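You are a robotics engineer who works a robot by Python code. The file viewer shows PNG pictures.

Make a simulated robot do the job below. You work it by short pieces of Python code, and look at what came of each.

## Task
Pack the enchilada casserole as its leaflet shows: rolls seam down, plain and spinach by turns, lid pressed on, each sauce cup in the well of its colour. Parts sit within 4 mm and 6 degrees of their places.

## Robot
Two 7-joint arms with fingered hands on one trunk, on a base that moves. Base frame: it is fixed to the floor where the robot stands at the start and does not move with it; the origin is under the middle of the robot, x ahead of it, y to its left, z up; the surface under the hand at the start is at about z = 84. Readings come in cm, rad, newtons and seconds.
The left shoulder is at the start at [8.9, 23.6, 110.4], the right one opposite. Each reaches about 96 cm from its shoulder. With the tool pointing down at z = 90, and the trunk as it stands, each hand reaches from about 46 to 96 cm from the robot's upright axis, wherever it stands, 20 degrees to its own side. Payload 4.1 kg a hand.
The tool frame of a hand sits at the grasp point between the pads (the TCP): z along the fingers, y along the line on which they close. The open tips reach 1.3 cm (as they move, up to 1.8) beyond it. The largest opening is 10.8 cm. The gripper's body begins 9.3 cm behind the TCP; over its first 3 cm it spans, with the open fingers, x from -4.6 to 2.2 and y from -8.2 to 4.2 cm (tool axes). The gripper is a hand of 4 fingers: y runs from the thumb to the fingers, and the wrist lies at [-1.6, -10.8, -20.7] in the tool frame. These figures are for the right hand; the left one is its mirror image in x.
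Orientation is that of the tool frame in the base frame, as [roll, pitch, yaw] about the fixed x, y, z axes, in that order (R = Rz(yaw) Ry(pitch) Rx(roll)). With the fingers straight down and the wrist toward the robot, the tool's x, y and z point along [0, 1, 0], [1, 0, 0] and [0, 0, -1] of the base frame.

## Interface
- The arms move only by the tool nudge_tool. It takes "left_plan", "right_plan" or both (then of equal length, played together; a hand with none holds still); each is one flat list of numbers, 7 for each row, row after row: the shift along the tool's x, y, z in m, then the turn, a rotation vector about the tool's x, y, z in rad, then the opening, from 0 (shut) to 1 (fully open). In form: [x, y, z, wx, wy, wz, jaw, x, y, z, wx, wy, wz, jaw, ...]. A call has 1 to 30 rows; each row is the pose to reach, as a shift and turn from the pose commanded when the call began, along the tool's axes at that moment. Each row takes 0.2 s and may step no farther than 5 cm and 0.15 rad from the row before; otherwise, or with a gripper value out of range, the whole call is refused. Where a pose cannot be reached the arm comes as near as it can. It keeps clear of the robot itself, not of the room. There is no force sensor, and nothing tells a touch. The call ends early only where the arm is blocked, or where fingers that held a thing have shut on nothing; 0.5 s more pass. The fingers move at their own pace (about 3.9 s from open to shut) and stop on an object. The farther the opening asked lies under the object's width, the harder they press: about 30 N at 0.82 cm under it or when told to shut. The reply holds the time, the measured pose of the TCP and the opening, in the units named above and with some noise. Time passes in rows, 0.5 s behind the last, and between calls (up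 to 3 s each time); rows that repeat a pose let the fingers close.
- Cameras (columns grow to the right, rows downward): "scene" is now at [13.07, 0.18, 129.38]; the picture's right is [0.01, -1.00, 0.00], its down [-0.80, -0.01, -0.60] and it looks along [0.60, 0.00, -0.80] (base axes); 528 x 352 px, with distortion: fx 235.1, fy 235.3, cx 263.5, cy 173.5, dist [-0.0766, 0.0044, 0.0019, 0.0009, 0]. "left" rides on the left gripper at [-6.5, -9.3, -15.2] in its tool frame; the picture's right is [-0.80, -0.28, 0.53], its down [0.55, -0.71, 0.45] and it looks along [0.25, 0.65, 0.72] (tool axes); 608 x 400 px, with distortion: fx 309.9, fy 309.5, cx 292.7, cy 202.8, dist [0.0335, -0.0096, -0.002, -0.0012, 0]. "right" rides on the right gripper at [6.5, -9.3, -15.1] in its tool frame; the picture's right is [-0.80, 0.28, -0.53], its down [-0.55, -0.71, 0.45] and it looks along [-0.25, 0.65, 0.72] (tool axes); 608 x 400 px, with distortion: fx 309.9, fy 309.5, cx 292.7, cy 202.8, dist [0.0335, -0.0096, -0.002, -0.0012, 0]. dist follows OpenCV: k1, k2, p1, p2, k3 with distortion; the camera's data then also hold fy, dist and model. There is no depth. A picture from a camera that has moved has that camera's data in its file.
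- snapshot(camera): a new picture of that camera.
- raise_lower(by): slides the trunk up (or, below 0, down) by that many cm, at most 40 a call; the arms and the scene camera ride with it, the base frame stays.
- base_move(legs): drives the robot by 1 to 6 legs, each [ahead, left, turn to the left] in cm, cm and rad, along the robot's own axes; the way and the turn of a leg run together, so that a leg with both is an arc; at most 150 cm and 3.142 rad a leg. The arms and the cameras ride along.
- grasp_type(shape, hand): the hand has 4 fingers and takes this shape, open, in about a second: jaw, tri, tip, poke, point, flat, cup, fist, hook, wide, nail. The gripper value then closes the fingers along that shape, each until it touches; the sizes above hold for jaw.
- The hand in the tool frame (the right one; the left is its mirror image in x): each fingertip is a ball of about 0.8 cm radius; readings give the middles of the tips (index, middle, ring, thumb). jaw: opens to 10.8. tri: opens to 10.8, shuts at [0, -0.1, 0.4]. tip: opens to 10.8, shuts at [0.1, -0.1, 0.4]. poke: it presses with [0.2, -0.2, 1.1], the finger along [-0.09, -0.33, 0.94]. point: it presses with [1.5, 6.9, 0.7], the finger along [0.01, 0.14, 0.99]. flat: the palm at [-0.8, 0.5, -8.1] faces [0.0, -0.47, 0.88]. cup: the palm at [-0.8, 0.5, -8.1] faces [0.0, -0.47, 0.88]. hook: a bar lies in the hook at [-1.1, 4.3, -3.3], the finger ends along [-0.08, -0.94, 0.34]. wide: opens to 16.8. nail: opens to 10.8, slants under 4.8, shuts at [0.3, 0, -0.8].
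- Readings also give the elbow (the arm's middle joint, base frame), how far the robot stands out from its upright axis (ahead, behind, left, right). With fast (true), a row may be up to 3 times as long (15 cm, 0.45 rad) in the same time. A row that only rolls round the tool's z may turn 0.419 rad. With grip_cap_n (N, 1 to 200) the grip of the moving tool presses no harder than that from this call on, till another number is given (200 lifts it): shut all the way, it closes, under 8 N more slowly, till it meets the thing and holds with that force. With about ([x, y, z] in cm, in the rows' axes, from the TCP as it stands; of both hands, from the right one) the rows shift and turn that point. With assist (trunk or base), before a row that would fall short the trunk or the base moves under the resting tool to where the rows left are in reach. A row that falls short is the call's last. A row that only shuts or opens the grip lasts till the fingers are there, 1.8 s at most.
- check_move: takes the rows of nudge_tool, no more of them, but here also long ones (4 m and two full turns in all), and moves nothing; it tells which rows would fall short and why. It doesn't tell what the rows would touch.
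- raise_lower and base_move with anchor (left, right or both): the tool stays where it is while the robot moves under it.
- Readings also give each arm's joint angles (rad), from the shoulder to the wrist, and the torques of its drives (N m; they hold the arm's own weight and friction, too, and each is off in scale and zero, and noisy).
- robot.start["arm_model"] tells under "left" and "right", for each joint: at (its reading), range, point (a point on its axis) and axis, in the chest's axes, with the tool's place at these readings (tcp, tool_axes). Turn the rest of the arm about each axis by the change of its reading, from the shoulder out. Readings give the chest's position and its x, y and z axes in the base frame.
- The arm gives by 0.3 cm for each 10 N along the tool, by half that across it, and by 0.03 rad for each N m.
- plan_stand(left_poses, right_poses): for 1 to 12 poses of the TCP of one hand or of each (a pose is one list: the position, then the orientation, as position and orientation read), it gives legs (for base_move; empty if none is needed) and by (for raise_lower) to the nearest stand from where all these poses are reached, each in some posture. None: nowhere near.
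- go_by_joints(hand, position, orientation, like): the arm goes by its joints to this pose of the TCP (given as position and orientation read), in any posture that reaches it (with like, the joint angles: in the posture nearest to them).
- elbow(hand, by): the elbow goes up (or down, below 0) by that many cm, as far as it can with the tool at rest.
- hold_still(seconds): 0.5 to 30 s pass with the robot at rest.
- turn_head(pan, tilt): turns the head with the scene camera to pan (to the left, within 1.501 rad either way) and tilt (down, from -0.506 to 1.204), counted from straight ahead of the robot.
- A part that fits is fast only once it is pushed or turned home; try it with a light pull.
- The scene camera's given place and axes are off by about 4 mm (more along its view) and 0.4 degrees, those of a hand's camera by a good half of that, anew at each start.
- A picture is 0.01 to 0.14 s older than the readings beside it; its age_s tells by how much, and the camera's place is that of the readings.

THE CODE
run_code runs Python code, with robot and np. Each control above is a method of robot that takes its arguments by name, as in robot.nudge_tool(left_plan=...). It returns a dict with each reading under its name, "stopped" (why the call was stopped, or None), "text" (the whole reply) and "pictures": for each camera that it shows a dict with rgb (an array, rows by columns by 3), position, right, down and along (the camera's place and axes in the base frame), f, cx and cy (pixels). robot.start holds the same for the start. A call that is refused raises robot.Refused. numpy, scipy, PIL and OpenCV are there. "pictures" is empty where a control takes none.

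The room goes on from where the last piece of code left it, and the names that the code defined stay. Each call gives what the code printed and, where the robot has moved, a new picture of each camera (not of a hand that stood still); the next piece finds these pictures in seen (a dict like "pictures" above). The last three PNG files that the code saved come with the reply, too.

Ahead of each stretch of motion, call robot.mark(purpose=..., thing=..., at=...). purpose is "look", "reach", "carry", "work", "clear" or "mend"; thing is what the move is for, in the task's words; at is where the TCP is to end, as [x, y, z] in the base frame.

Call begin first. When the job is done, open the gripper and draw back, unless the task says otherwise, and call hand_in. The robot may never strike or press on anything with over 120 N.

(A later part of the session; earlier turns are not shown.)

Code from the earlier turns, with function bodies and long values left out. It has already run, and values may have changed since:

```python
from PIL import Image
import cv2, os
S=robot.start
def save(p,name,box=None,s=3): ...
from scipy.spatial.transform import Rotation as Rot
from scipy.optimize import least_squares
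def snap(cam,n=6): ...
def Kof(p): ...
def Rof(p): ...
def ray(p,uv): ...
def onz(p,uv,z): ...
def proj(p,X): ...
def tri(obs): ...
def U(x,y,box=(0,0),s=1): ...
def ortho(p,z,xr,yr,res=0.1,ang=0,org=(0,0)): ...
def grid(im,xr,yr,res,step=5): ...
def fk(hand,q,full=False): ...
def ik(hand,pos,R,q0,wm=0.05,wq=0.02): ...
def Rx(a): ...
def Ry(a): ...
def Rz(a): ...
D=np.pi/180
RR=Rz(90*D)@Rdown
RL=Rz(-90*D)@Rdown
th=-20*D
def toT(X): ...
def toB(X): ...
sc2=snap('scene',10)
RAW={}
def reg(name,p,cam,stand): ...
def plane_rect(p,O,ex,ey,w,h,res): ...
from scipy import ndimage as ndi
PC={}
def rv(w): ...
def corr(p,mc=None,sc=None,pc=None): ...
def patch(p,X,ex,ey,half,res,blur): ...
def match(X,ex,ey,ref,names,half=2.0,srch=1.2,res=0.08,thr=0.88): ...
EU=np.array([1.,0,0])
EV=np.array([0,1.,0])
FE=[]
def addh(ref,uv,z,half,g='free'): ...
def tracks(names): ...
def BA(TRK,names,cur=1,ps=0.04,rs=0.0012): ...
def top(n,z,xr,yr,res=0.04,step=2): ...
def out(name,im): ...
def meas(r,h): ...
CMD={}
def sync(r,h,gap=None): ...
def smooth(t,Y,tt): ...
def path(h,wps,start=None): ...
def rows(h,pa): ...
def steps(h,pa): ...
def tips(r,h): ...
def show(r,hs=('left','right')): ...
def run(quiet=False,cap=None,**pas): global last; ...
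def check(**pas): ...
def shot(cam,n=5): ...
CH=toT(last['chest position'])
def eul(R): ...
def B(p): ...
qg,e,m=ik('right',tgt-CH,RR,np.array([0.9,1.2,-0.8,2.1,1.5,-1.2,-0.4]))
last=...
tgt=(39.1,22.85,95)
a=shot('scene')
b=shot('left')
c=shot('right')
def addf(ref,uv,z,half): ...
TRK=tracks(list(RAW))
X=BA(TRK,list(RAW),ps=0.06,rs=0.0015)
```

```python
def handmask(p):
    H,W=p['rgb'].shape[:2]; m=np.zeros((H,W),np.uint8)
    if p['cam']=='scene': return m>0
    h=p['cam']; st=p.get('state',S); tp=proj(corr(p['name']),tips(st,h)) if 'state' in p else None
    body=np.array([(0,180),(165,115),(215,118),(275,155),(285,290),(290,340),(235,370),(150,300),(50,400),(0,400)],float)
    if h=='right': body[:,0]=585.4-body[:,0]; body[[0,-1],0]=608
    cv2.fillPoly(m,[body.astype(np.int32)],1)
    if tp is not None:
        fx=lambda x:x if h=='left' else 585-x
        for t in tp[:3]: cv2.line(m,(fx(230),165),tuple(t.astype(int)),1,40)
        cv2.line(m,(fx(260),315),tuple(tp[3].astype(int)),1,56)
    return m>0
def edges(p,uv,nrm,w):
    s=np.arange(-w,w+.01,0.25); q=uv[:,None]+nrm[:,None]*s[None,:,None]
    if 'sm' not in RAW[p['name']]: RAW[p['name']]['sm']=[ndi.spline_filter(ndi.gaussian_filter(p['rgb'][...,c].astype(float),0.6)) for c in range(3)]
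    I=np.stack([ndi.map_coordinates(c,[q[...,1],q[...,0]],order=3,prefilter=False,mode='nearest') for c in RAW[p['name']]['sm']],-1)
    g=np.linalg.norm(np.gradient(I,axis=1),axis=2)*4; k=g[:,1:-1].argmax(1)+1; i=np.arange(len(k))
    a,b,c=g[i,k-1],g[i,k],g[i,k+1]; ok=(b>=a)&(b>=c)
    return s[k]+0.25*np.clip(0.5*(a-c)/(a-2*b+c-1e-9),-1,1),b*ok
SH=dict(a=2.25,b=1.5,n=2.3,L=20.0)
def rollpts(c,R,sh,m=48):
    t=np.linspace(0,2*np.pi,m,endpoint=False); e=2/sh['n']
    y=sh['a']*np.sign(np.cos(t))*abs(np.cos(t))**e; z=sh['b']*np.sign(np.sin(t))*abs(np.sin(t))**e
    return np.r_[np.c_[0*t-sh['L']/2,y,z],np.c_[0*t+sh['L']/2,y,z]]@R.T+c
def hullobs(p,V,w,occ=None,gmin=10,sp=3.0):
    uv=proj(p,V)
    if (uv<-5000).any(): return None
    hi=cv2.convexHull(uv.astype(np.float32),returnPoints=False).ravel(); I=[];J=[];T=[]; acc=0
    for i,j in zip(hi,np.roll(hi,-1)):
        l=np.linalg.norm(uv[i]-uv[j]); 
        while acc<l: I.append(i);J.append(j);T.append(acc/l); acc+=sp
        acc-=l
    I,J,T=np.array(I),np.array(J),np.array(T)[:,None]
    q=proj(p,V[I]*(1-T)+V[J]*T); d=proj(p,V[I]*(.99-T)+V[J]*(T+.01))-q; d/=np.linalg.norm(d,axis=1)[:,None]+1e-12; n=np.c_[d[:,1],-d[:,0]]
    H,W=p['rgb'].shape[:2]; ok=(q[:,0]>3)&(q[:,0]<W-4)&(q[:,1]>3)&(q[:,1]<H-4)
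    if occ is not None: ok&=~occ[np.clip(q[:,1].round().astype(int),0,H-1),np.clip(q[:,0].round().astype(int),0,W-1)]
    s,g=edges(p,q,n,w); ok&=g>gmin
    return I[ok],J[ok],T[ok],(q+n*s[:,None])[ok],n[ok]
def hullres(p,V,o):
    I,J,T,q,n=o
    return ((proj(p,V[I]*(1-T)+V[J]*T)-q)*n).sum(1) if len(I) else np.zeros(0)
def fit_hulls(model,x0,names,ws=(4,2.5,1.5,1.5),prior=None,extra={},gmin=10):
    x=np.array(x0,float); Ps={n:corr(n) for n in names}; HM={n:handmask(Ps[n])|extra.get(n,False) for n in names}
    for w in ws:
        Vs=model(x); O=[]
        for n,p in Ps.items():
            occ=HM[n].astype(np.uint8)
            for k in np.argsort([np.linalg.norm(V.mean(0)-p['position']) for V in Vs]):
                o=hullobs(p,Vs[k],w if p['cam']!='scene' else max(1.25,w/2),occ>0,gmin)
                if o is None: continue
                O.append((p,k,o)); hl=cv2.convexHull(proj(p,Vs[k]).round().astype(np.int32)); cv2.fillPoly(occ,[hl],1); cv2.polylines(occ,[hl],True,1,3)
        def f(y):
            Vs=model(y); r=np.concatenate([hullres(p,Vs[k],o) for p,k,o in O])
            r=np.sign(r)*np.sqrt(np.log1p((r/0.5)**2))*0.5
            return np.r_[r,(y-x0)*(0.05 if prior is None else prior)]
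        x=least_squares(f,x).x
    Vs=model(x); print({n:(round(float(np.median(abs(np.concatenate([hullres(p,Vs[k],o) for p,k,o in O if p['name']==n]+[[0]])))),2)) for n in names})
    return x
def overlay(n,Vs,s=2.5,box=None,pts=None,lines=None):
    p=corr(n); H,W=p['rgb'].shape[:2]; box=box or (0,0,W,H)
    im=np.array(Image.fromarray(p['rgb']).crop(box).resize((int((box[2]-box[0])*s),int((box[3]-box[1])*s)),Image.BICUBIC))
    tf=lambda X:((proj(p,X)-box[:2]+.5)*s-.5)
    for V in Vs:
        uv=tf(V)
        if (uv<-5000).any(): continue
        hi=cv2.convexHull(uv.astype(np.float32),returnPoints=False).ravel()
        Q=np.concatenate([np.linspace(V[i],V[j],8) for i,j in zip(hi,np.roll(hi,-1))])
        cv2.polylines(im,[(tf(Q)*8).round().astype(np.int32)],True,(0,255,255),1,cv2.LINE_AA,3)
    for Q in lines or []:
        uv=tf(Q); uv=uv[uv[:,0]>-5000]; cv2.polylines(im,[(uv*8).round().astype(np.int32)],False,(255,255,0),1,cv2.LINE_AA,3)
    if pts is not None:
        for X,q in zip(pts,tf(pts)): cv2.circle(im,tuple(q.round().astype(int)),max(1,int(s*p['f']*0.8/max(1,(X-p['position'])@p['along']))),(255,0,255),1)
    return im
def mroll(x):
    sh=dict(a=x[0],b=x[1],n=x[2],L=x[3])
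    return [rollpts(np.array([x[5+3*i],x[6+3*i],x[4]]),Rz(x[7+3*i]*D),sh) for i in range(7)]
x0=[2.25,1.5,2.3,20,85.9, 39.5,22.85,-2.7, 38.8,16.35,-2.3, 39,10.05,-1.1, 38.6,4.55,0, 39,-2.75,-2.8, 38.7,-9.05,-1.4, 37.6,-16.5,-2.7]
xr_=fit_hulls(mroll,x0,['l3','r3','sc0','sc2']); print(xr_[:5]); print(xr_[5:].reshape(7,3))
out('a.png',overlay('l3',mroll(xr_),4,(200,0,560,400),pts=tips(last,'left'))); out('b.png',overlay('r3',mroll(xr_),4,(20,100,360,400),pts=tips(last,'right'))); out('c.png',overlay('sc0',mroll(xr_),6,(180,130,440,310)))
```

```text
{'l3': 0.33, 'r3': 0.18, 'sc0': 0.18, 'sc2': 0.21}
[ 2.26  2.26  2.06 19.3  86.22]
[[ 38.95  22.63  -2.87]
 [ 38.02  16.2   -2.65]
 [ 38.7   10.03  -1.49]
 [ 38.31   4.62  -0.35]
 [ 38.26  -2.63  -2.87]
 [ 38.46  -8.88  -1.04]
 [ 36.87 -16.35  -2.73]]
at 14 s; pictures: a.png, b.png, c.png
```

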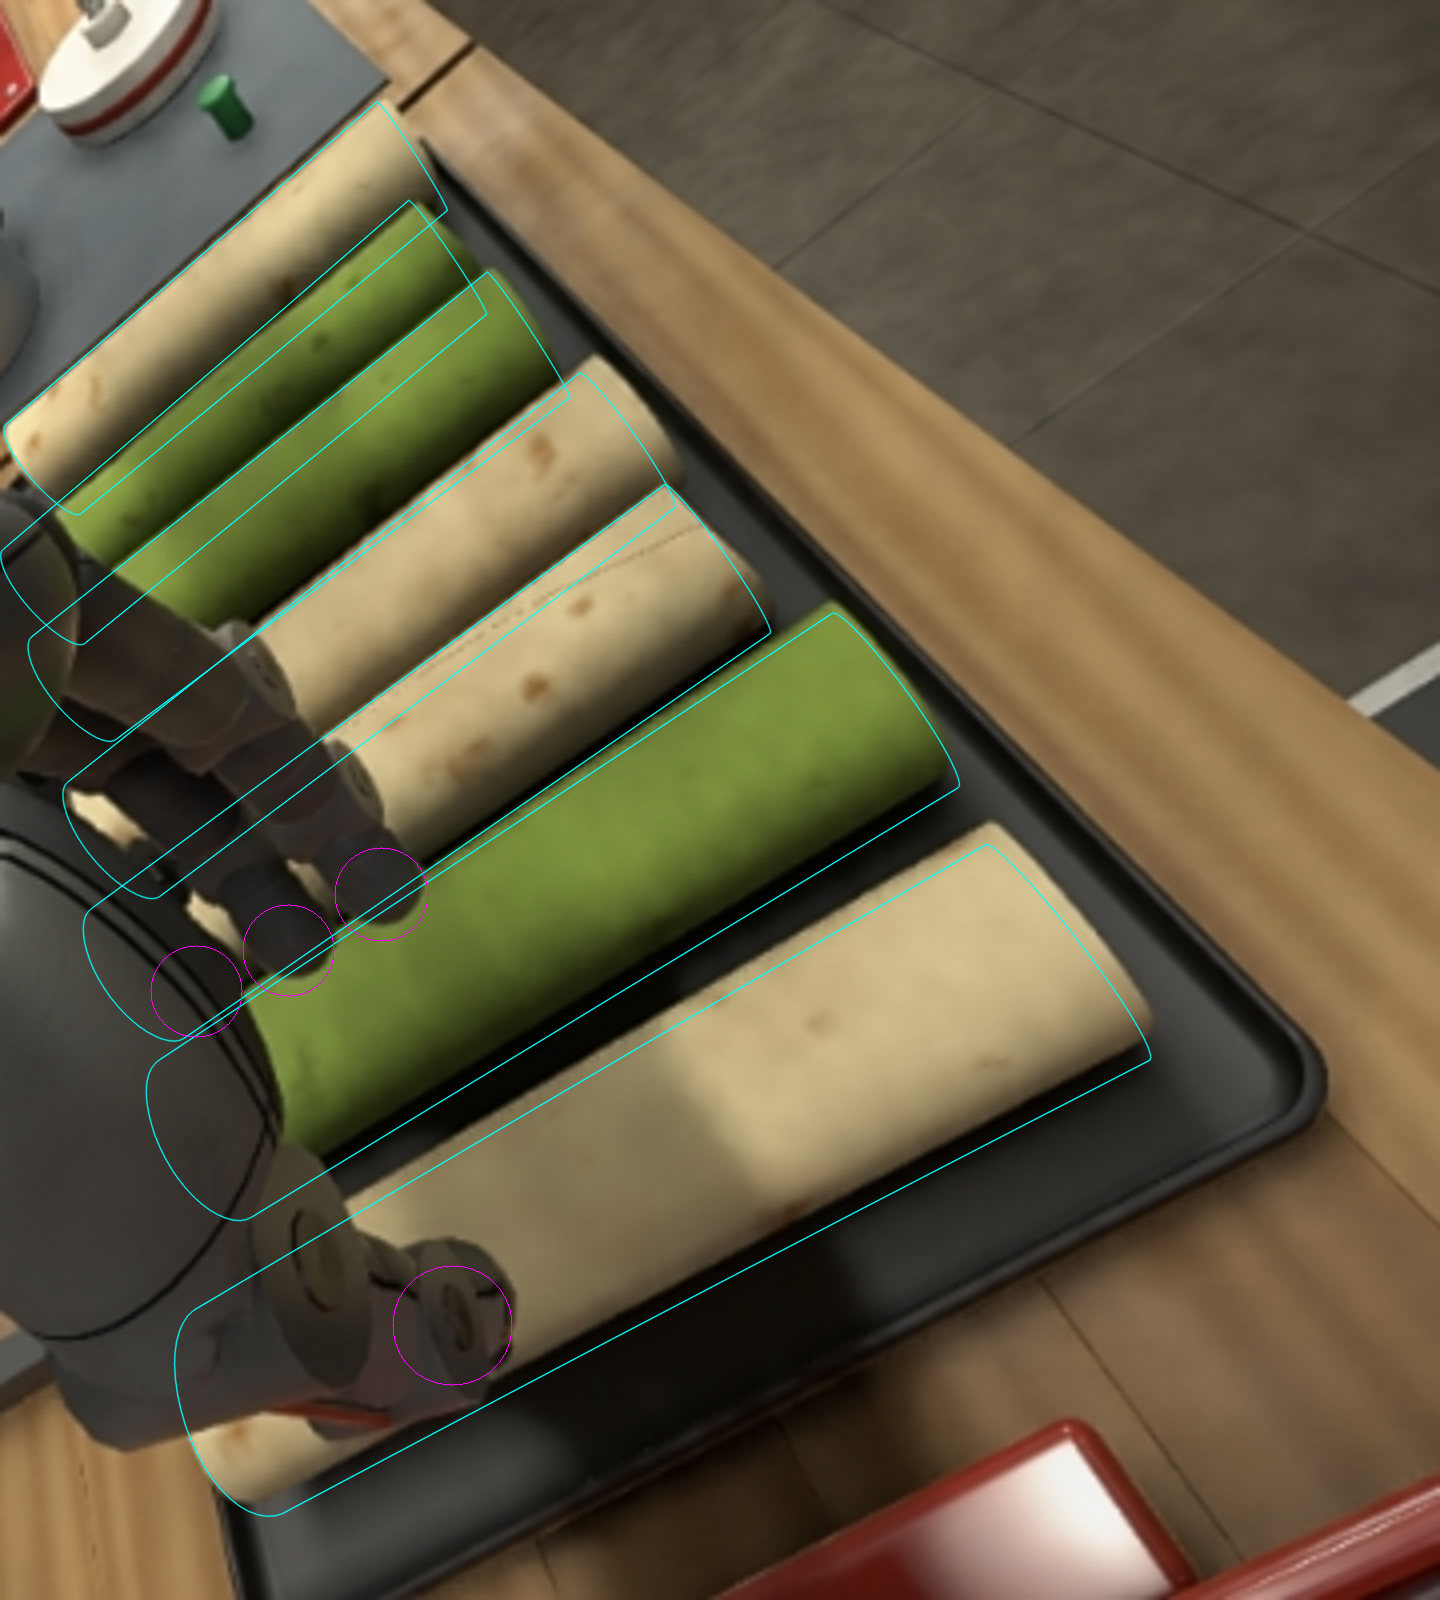

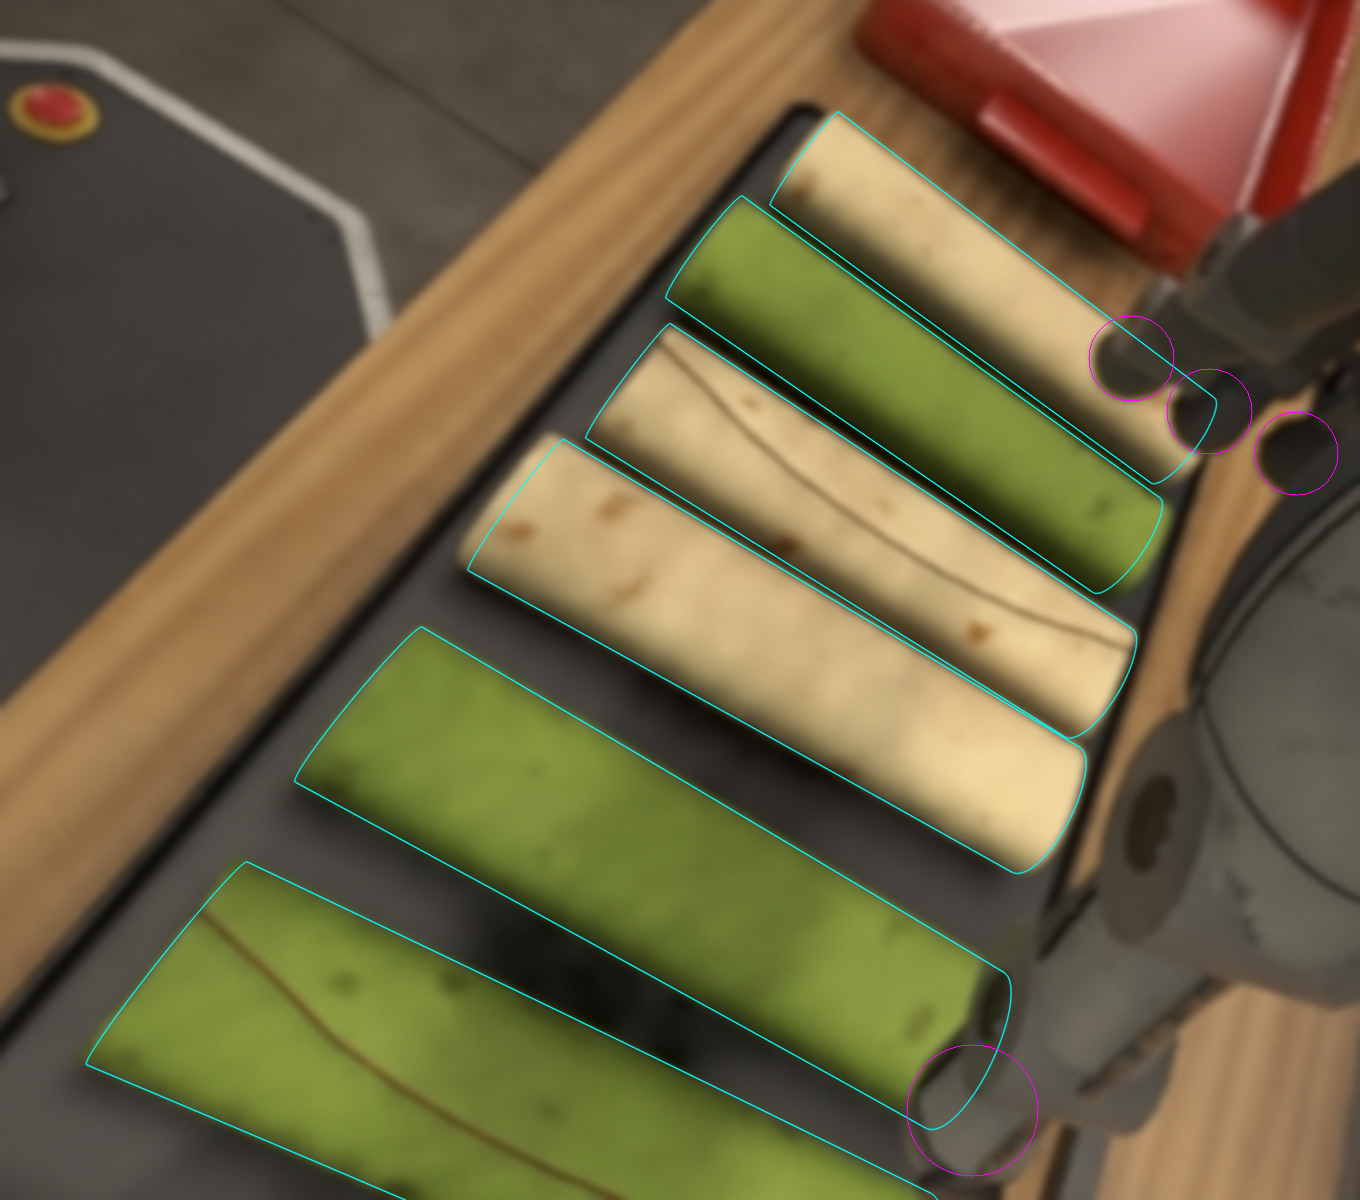

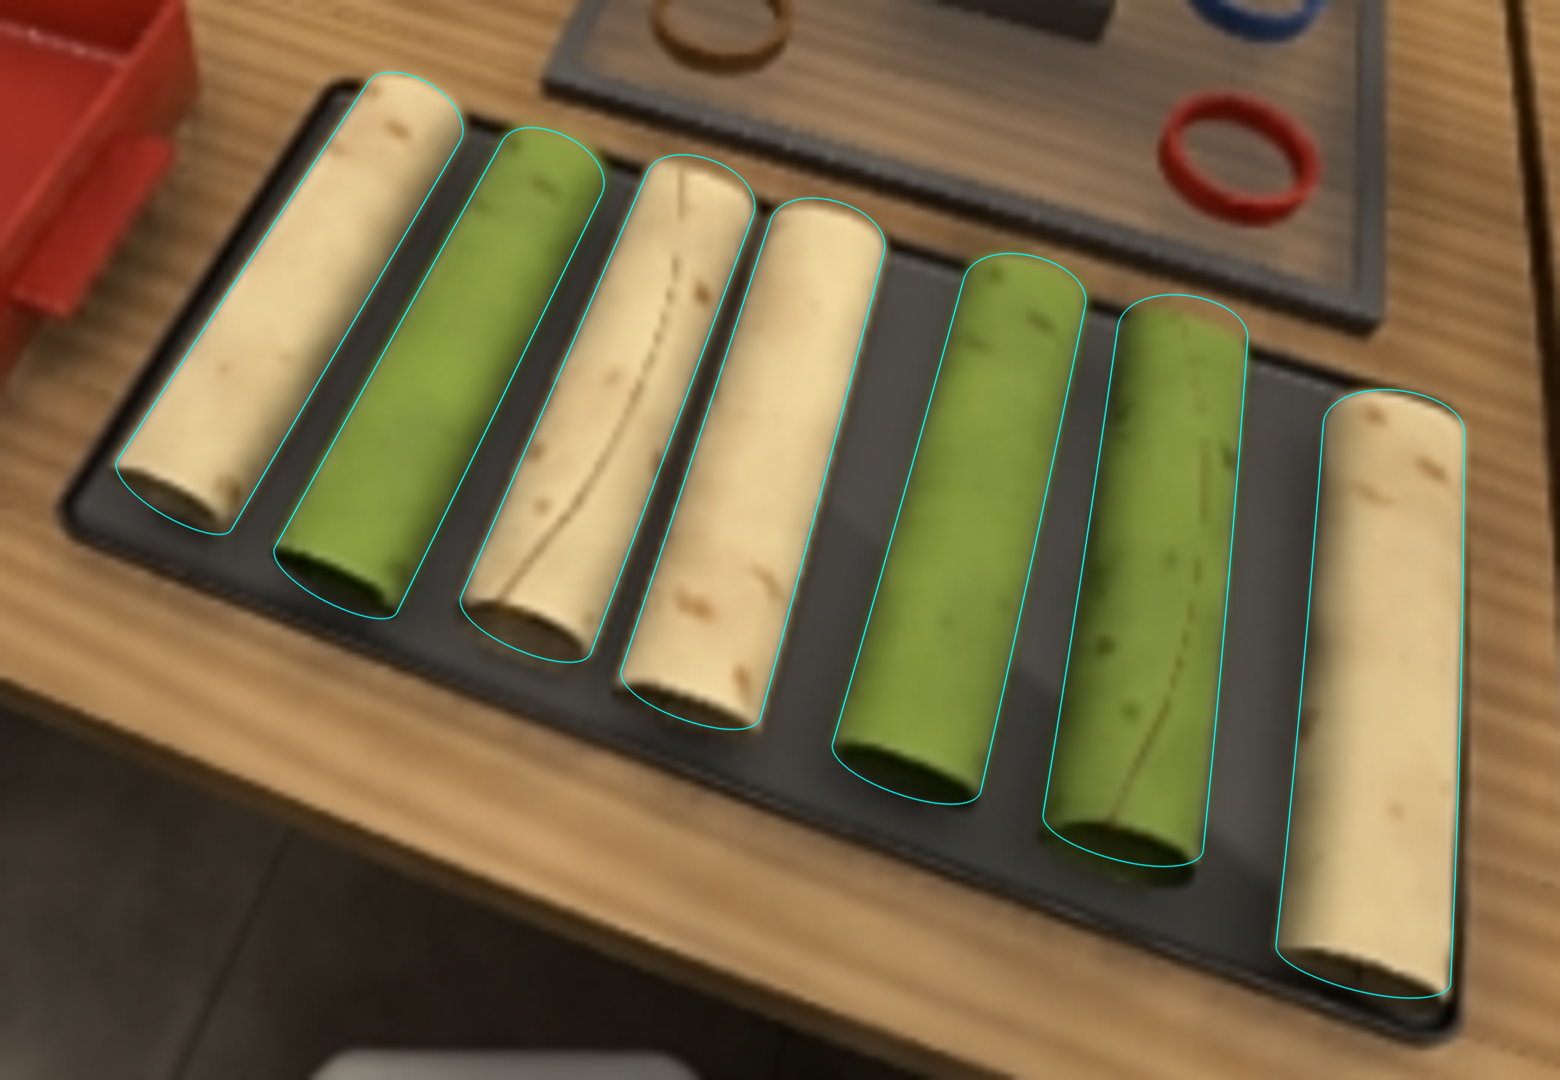

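```python
BX={'l3':((200,0),4),'r3':((20,100),4),'sc0':((180,130),6)}
MAN=[dict(l3=(541,452),r3=(613,508),sc0=(694,604)),dict(l3=(580,607),r3=(751,403),sc0=(541,506)),dict(l3=(818,1022),r3=(917,202),sc0=(224,369)),
dict(l3=(320,342),r3=(453,983),sc0=(1105,646)),dict(l3=(535,687),sc0=(536,452)),dict(l3=(33,441),sc0=(1375,414)),dict(l3=(238,1435),sc0=(375,90)),
dict(l3=(708,522),r3=(657,337),sc0=(499,600)),dict(r3=(978,632),sc0=(702,293)),dict(r3=(343,983),sc0=(1131,711)),dict(r3=(520,531),sc0=(742,680)),dict(r3=(917,1025),sc0=(1041,321)),dict(r3=(1102,505),sc0=(543,185))]
MT=[('free',{n:U(*uv,*BX[n]) for n,uv in m.items()}) for m in MAN]
for g,o in MT: print(tri([(corr(n),uv) for n,uv in o.items()]))
def clean(T,tol=0.8):
    o2=[]
    for g,o in T:
        Xp,rs=tri([(corr(n),uv) for n,uv in o.items()])
        if np.max(np.linalg.norm(rs,axis=1))<tol: o2.append((g,o))
    return o2
T2=clean(TRK); print(len(T2))
X=BA(T2+MT,list(RAW),ps=0.06,rs=0.0015)
for g,o in MT: print(tri([(corr(n),uv) for n,uv in o.items()]))
for n,h in (('l3','left'),('r4','right')):
    p,R=meas(last,h); print(R.T@(RAW[n]['position']-p), Rof(RAW[n])@R*100)
```

```text
(array([30.84,  5.21, 88.13]), [array([0. , 1.1]), array([-0.8, -1.2]), array([ 0.8, -0.3])])
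(array([32.46, 10.79, 88.17]), [array([0.3, 1.1]), array([-1., -1.]), array([ 0.8, -0.5])])
(array([33.6 , 22.8 , 88.21]), [array([0.2, 1.4]), array([-0.7, -0.9]), array([ 0.8, -0.3])])
(array([34.03, -7.19, 87.75]), [array([-0. ,  0.8]), array([-2.2, -0.9]), array([ 0.4, -0.8])])
(array([34.34, 11.72, 87.93]), [array([ 0.8, -0.1]), array([ 0.2, -0.3])])
(array([ 45.49, -15.31,  88.08]), [array([0.3, 0. ]), array([ 0.1, -0.2])])
(array([47.73, 23.36, 87.99]), [array([-0.1,  0. ]), array([-0.,  0.])])
(array([28.95, 11.02, 88.12]), [array([0.3, 0.8]), array([-1. , -0.7]), array([ 0.5, -0.6])])
(array([43.05,  8.34, 87.22]), [array([-0.3,  0.1]), array([-0.1, -0.2])])
(array([32.11, -8.09, 87.64]), [array([-1.1,  0.5]), array([-0.3, -0.4])])
(array([29.22,  3.35, 87.47]), [array([-0.9,  0.2]), array([-0.2, -0.5])])
(array([45.61, -3.59, 87.81]), [array([-0.3,  0.1]), array([-0.1, -0.1])])
(array([45.47, 15.38, 87.86]), [array([-0.4,  0.1]), array([-0.1, -0.2])])
118
scene [-0.12  0.16  0.13] [-0.07  0.07  0.35] +- [0.1  0.14 0.17] [0.08 0.09 0.08]
left [ 0.04 -0.21 -0.08] [ 0.11 -0.01  0.16] +- [0.11 0.11 0.15] [0.11 0.09 0.08]
right [-0.13  0.01 -0.08] [-0.22 -0.12  0.05] +- [0.11 0.11 0.14] [0.1  0.07 0.08]
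{0: array([ 0.06, -0.14,  0.03]), 1: array([0., 0., 0.])}
{'sc0': 0.07, 'sc1': 0.06, 'sc2': 0.06, 'l0': 0.05, 'l1': 0.04, 'l2': 0.04, 'r0': 0.07, 'r1': 0.09, 'r2': 0.05, 'r3': 0.08, 'sc3': 0.06, 'l3': 0.16, 'r4': 0.07}
(array([30.87,  5.27, 88.18]), [array([0.1, 0.1]), array([ 0.3, -0.3]), array([0.2, 0.2])])
(array([32.48, 10.84, 88.23]), [array([0.4, 0.2]), array([-0.1, -0.2]), array([ 0.3, -0.2])])
(array([33.6 , 22.8 , 88.31]), [array([0.5, 0.5]), array([-0.1, -0.3]), array([ 0.4, -0.1])])
(array([34.06, -7.09, 87.79]), [array([-0. ,  0.1]), array([-0.5, -0.1]), array([ 0. , -0.2])])
(array([34.45, 11.73, 87.91]), [array([ 0.3, -0. ]), array([ 0.1, -0.1])])
(array([ 45.59, -15.18,  88.1 ]), [array([-0.1, -0. ]), array([-0.,  0.])])
(array([47.76, 23.37, 88.02]), [array([-0.5,  0.1]), array([-0.1,  0.2])])
(array([28.98, 11.05, 88.18]), [array([ 0.4, -0.3]), array([-0. ,  0.3]), array([-0.1, -0.2])])
(array([42.87,  8.3 , 87.57]), [array([ 0.2, -0.1]), array([0. , 0.1])])
(array([32.02, -7.98, 88.14]), [array([ 0., -0.]), array([0., 0.])])
(array([29.15,  3.31, 87.94]), [array([-0.2,  0.1]), array([-0.1, -0.1])])
(array([45.43, -3.51, 88.13]), [array([ 0.5, -0.2]), array([0.1, 0.2])])
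(array([45.28, 15.3 , 88.17]), [array([-0.,  0.]), array([-0., -0.])])
[ -6.48  -9.15 -14.97] [[-79.76 -28.37  53.23]
 [ 54.95 -70.57  44.72]
 [ 24.88  64.92  71.88]]
[  6.52  -9.31 -15.15] [[-79.63  28.23 -53.49]
 [-54.98 -70.65  44.56]
 [-25.22  64.89  71.79]]
at 14 s; pictures: none, as the robot has not moved
```

```python
def rollpts(c,R,sh=None,m=48):
    sh=sh or SH
    t=np.linspace(0,2*np.pi,m,endpoint=False); e=2/np.where(np.sin(t)>=0,sh['n'],sh['n2']); b=np.where(np.sin(t)>=0,sh['b'],sh['b2'])
    y=sh['a']*np.sign(np.cos(t))*abs(np.cos(t))**e; z=b*np.sign(np.sin(t))*abs(np.sin(t))**e
    return np.r_[np.c_[0*t-sh['L']/2,y,z],np.c_[0*t+sh['L']/2,y,z]]@R.T+c
ZT=84.35
def mroll(x):
    sh=dict(a=x[0],b=x[1],n=x[2],L=x[3],b2=x[4],n2=x[5]); o=[]
    for i in range(7):
        up=i in (2,5)
        o.append(rollpts(np.array([x[6+3*i],x[7+3*i],ZT+(x[1] if up else x[4])]),Rz(x[8+3*i]*D)@Rx(np.pi*up),sh))
    return o
x0=np.r_[2.25,2.1,2.2,19.7,1.8,2.6, 38.85,22.7,-2.8, 38.1,16.25,-2.5, 38.6,10.05,-1.4, 37.9,4.65,-0.3, 38.2,-2.6,-2.8, 38.2,-8.85,-1.1, 36.7,-16.3,-2.7]
xr_=fit_hulls(mroll,x0,['l3','r3','sc0','sc2'],gmin=20); print(xr_[:6]); print(xr_[6:].reshape(7,3))
out('a.png',overlay('l3',mroll(xr_),4,(200,0,560,400))); out('b.png',overlay('r3',mroll(xr_),4,(20,100,360,400))); 
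im=Image.fromarray((255*(sc2['rgb']/255.)**0.5).astype(np.uint8)).crop((245,205,405,235)).resize((1600,300),Image.BICUBIC)
out('c.png',np.vstack([np.array(im),overlay('sc2',mroll(xr_),10,(245,145,405,235))]))
```

```text
{'l3': 0.14, 'r3': 0.24, 'sc0': 0.25, 'sc2': 0.54}
[ 2.26  1.57  1.82 19.64  2.54  2.23]
[[ 38.88  22.43  -2.93]
 [ 38.13  16.09  -2.46]
 [ 38.92  10.1   -1.41]
 [ 37.94   4.59  -0.31]
 [ 38.29  -2.59  -3.17]
 [ 38.48  -8.75  -0.79]
 [ 36.63 -16.1   -2.63]]
at 14 s; pictures: a.png, b.png, c.png
```

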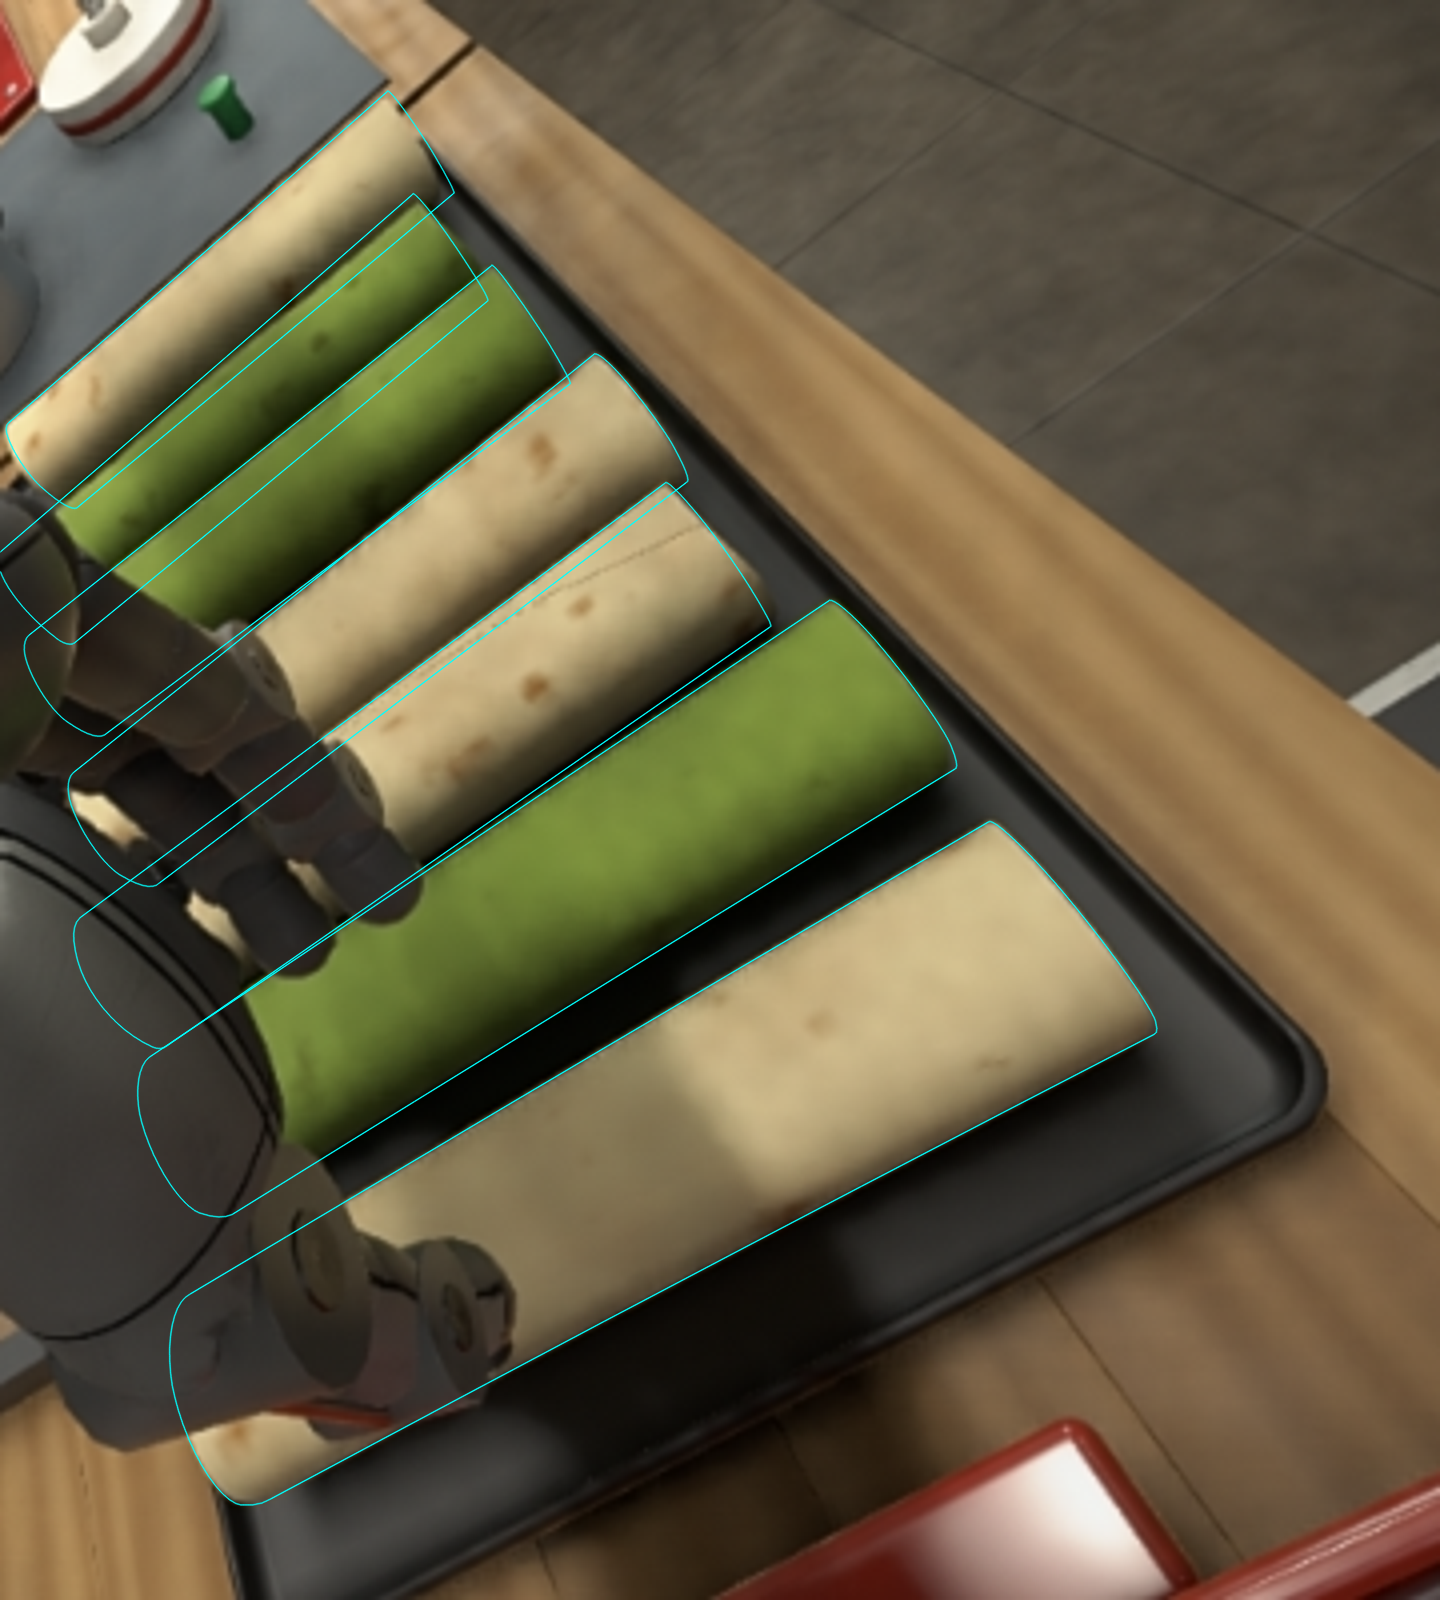

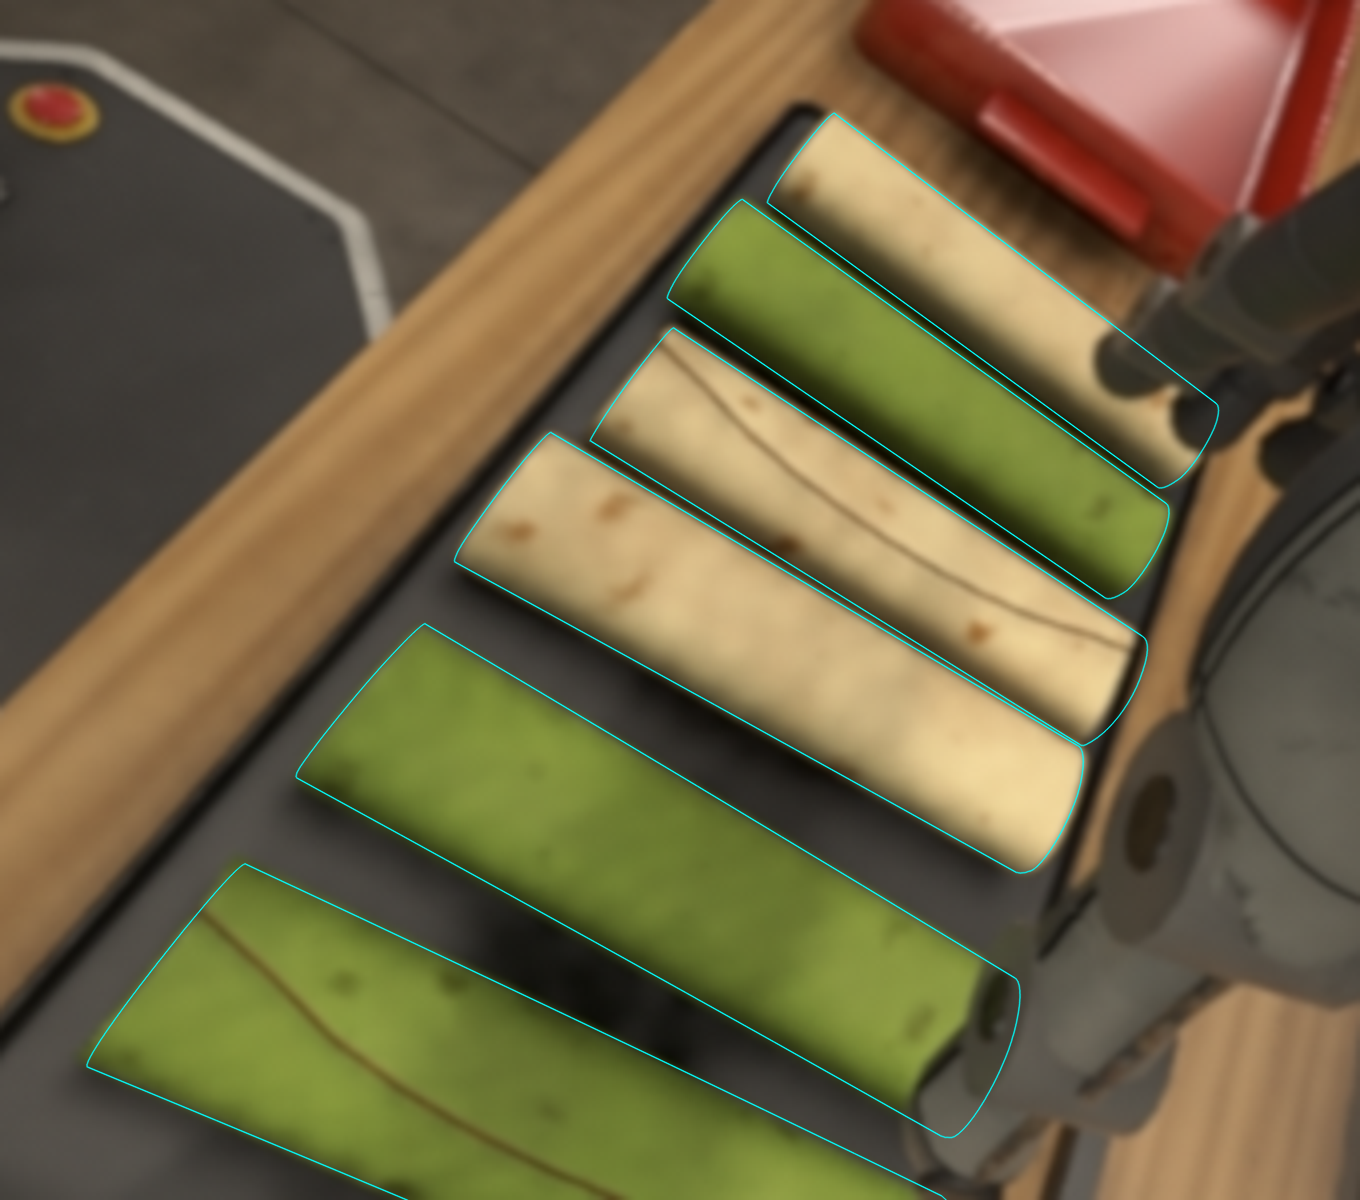

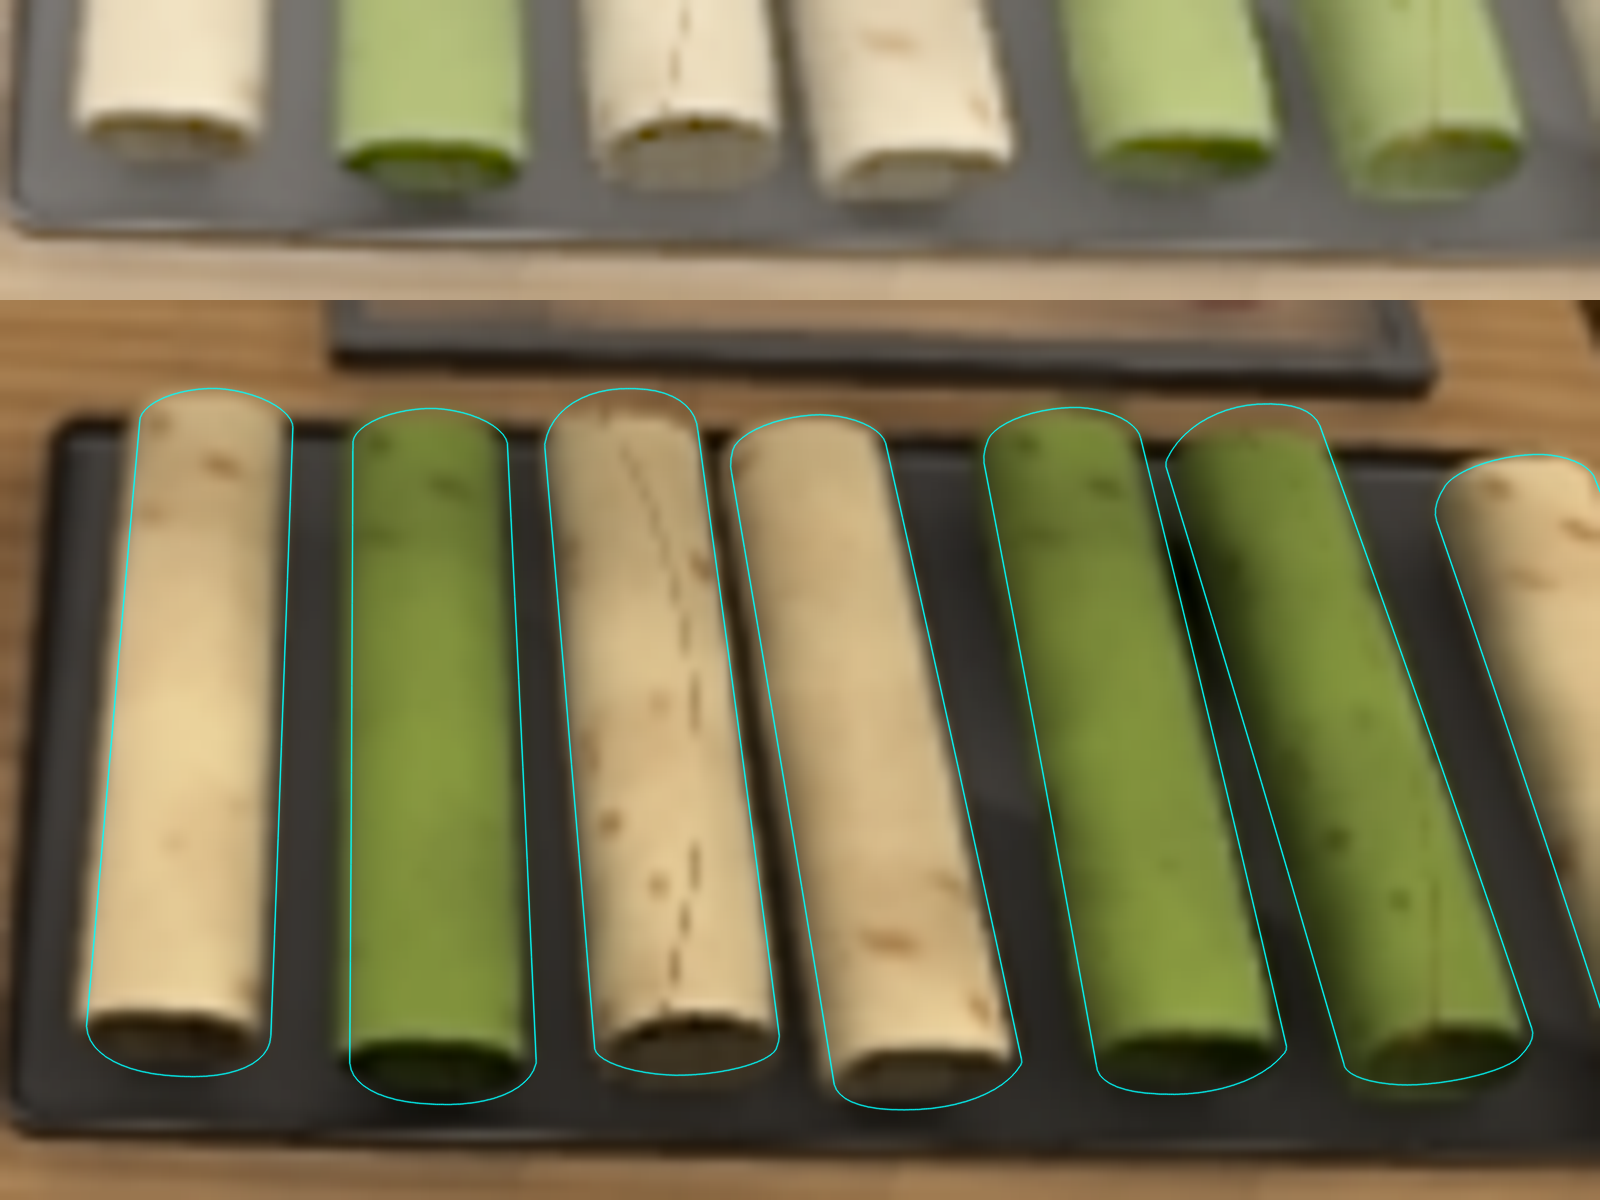

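```python
def rollpts(c,R,sh=None,m=48):
    sh=sh or SH
    t=np.linspace(0,2*np.pi,m,endpoint=False); e=2/sh['n']
    y=sh['a']*np.sign(np.cos(t))*abs(np.cos(t))**e; z=sh['b']*np.sign(np.sin(t))*abs(np.sin(t))**e
    l=sh['L']/2+sh['k']*z
    return np.r_[np.c_[-l,y,z],np.c_[l,y,z]]@R.T+c
def mroll(x):
    sh=dict(a=x[0],b=x[1],n=x[2],L=x[3],k=x[4])
    return [rollpts(np.array([x[6+3*i],x[7+3*i],x[5]]),Rz(x[8+3*i]*D)@Rx(np.pi*(i in (2,5))),sh) for i in range(7)]
x0=np.r_[2.28,1.85,2.2,19.6,0.1,86.45, 38.85,22.6,-2.8, 38.1,16.2,-2.5, 38.6,10.05,-1.4, 37.9,4.65,-0.3, 38.2,-2.6,-2.8, 38.2,-8.8,-1.1, 36.7,-16.2,-2.7]
for ns in (['l3','sc0','sc1','sc2'],['l3','r3','sc0','sc2']):
    xr_=fit_hulls(mroll,x0,ns,ws=(2.5,2,1.5,1.5),gmin=16); print(xr_[:6]); print(xr_[6:].reshape(7,3))
out('a.png',overlay('l3',mroll(xr_),3,(200,0,560,400))); 
out('c.png',overlay('sc2',mroll(xr_),8,(240,145,435,235)))
```

```text
{'l3': 0.22, 'sc0': 0.21, 'sc1': 0.22, 'sc2': 0.47}
[ 2.24  1.78  2.29 19.39  0.06 86.54]
[[ 38.87  22.59  -2.93]
 [ 38.11  16.1   -2.38]
 [ 38.68  10.11  -1.89]
 [ 37.9    4.63  -0.1 ]
 [ 38.26  -2.55  -2.77]
 [ 37.93  -8.66  -1.28]
 [ 36.78 -16.16  -2.65]]
{'l3': 0.21, 'r3': 0.17, 'sc0': 0.25, 'sc2': 0.49}
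[ 2.25  1.82  2.32 19.38  0.07 86.49]
[[ 38.87  22.55  -2.8 ]
 [ 38.1   16.05  -2.5 ]
 [ 38.64  10.07  -1.6 ]
 [ 37.9    4.62  -0.29]
 [ 38.27  -2.57  -2.9 ]
 [ 38.22  -8.77  -0.58]
 [ 36.79 -16.16  -2.67]]
at 14 s; pictures: a.png, c.png
```

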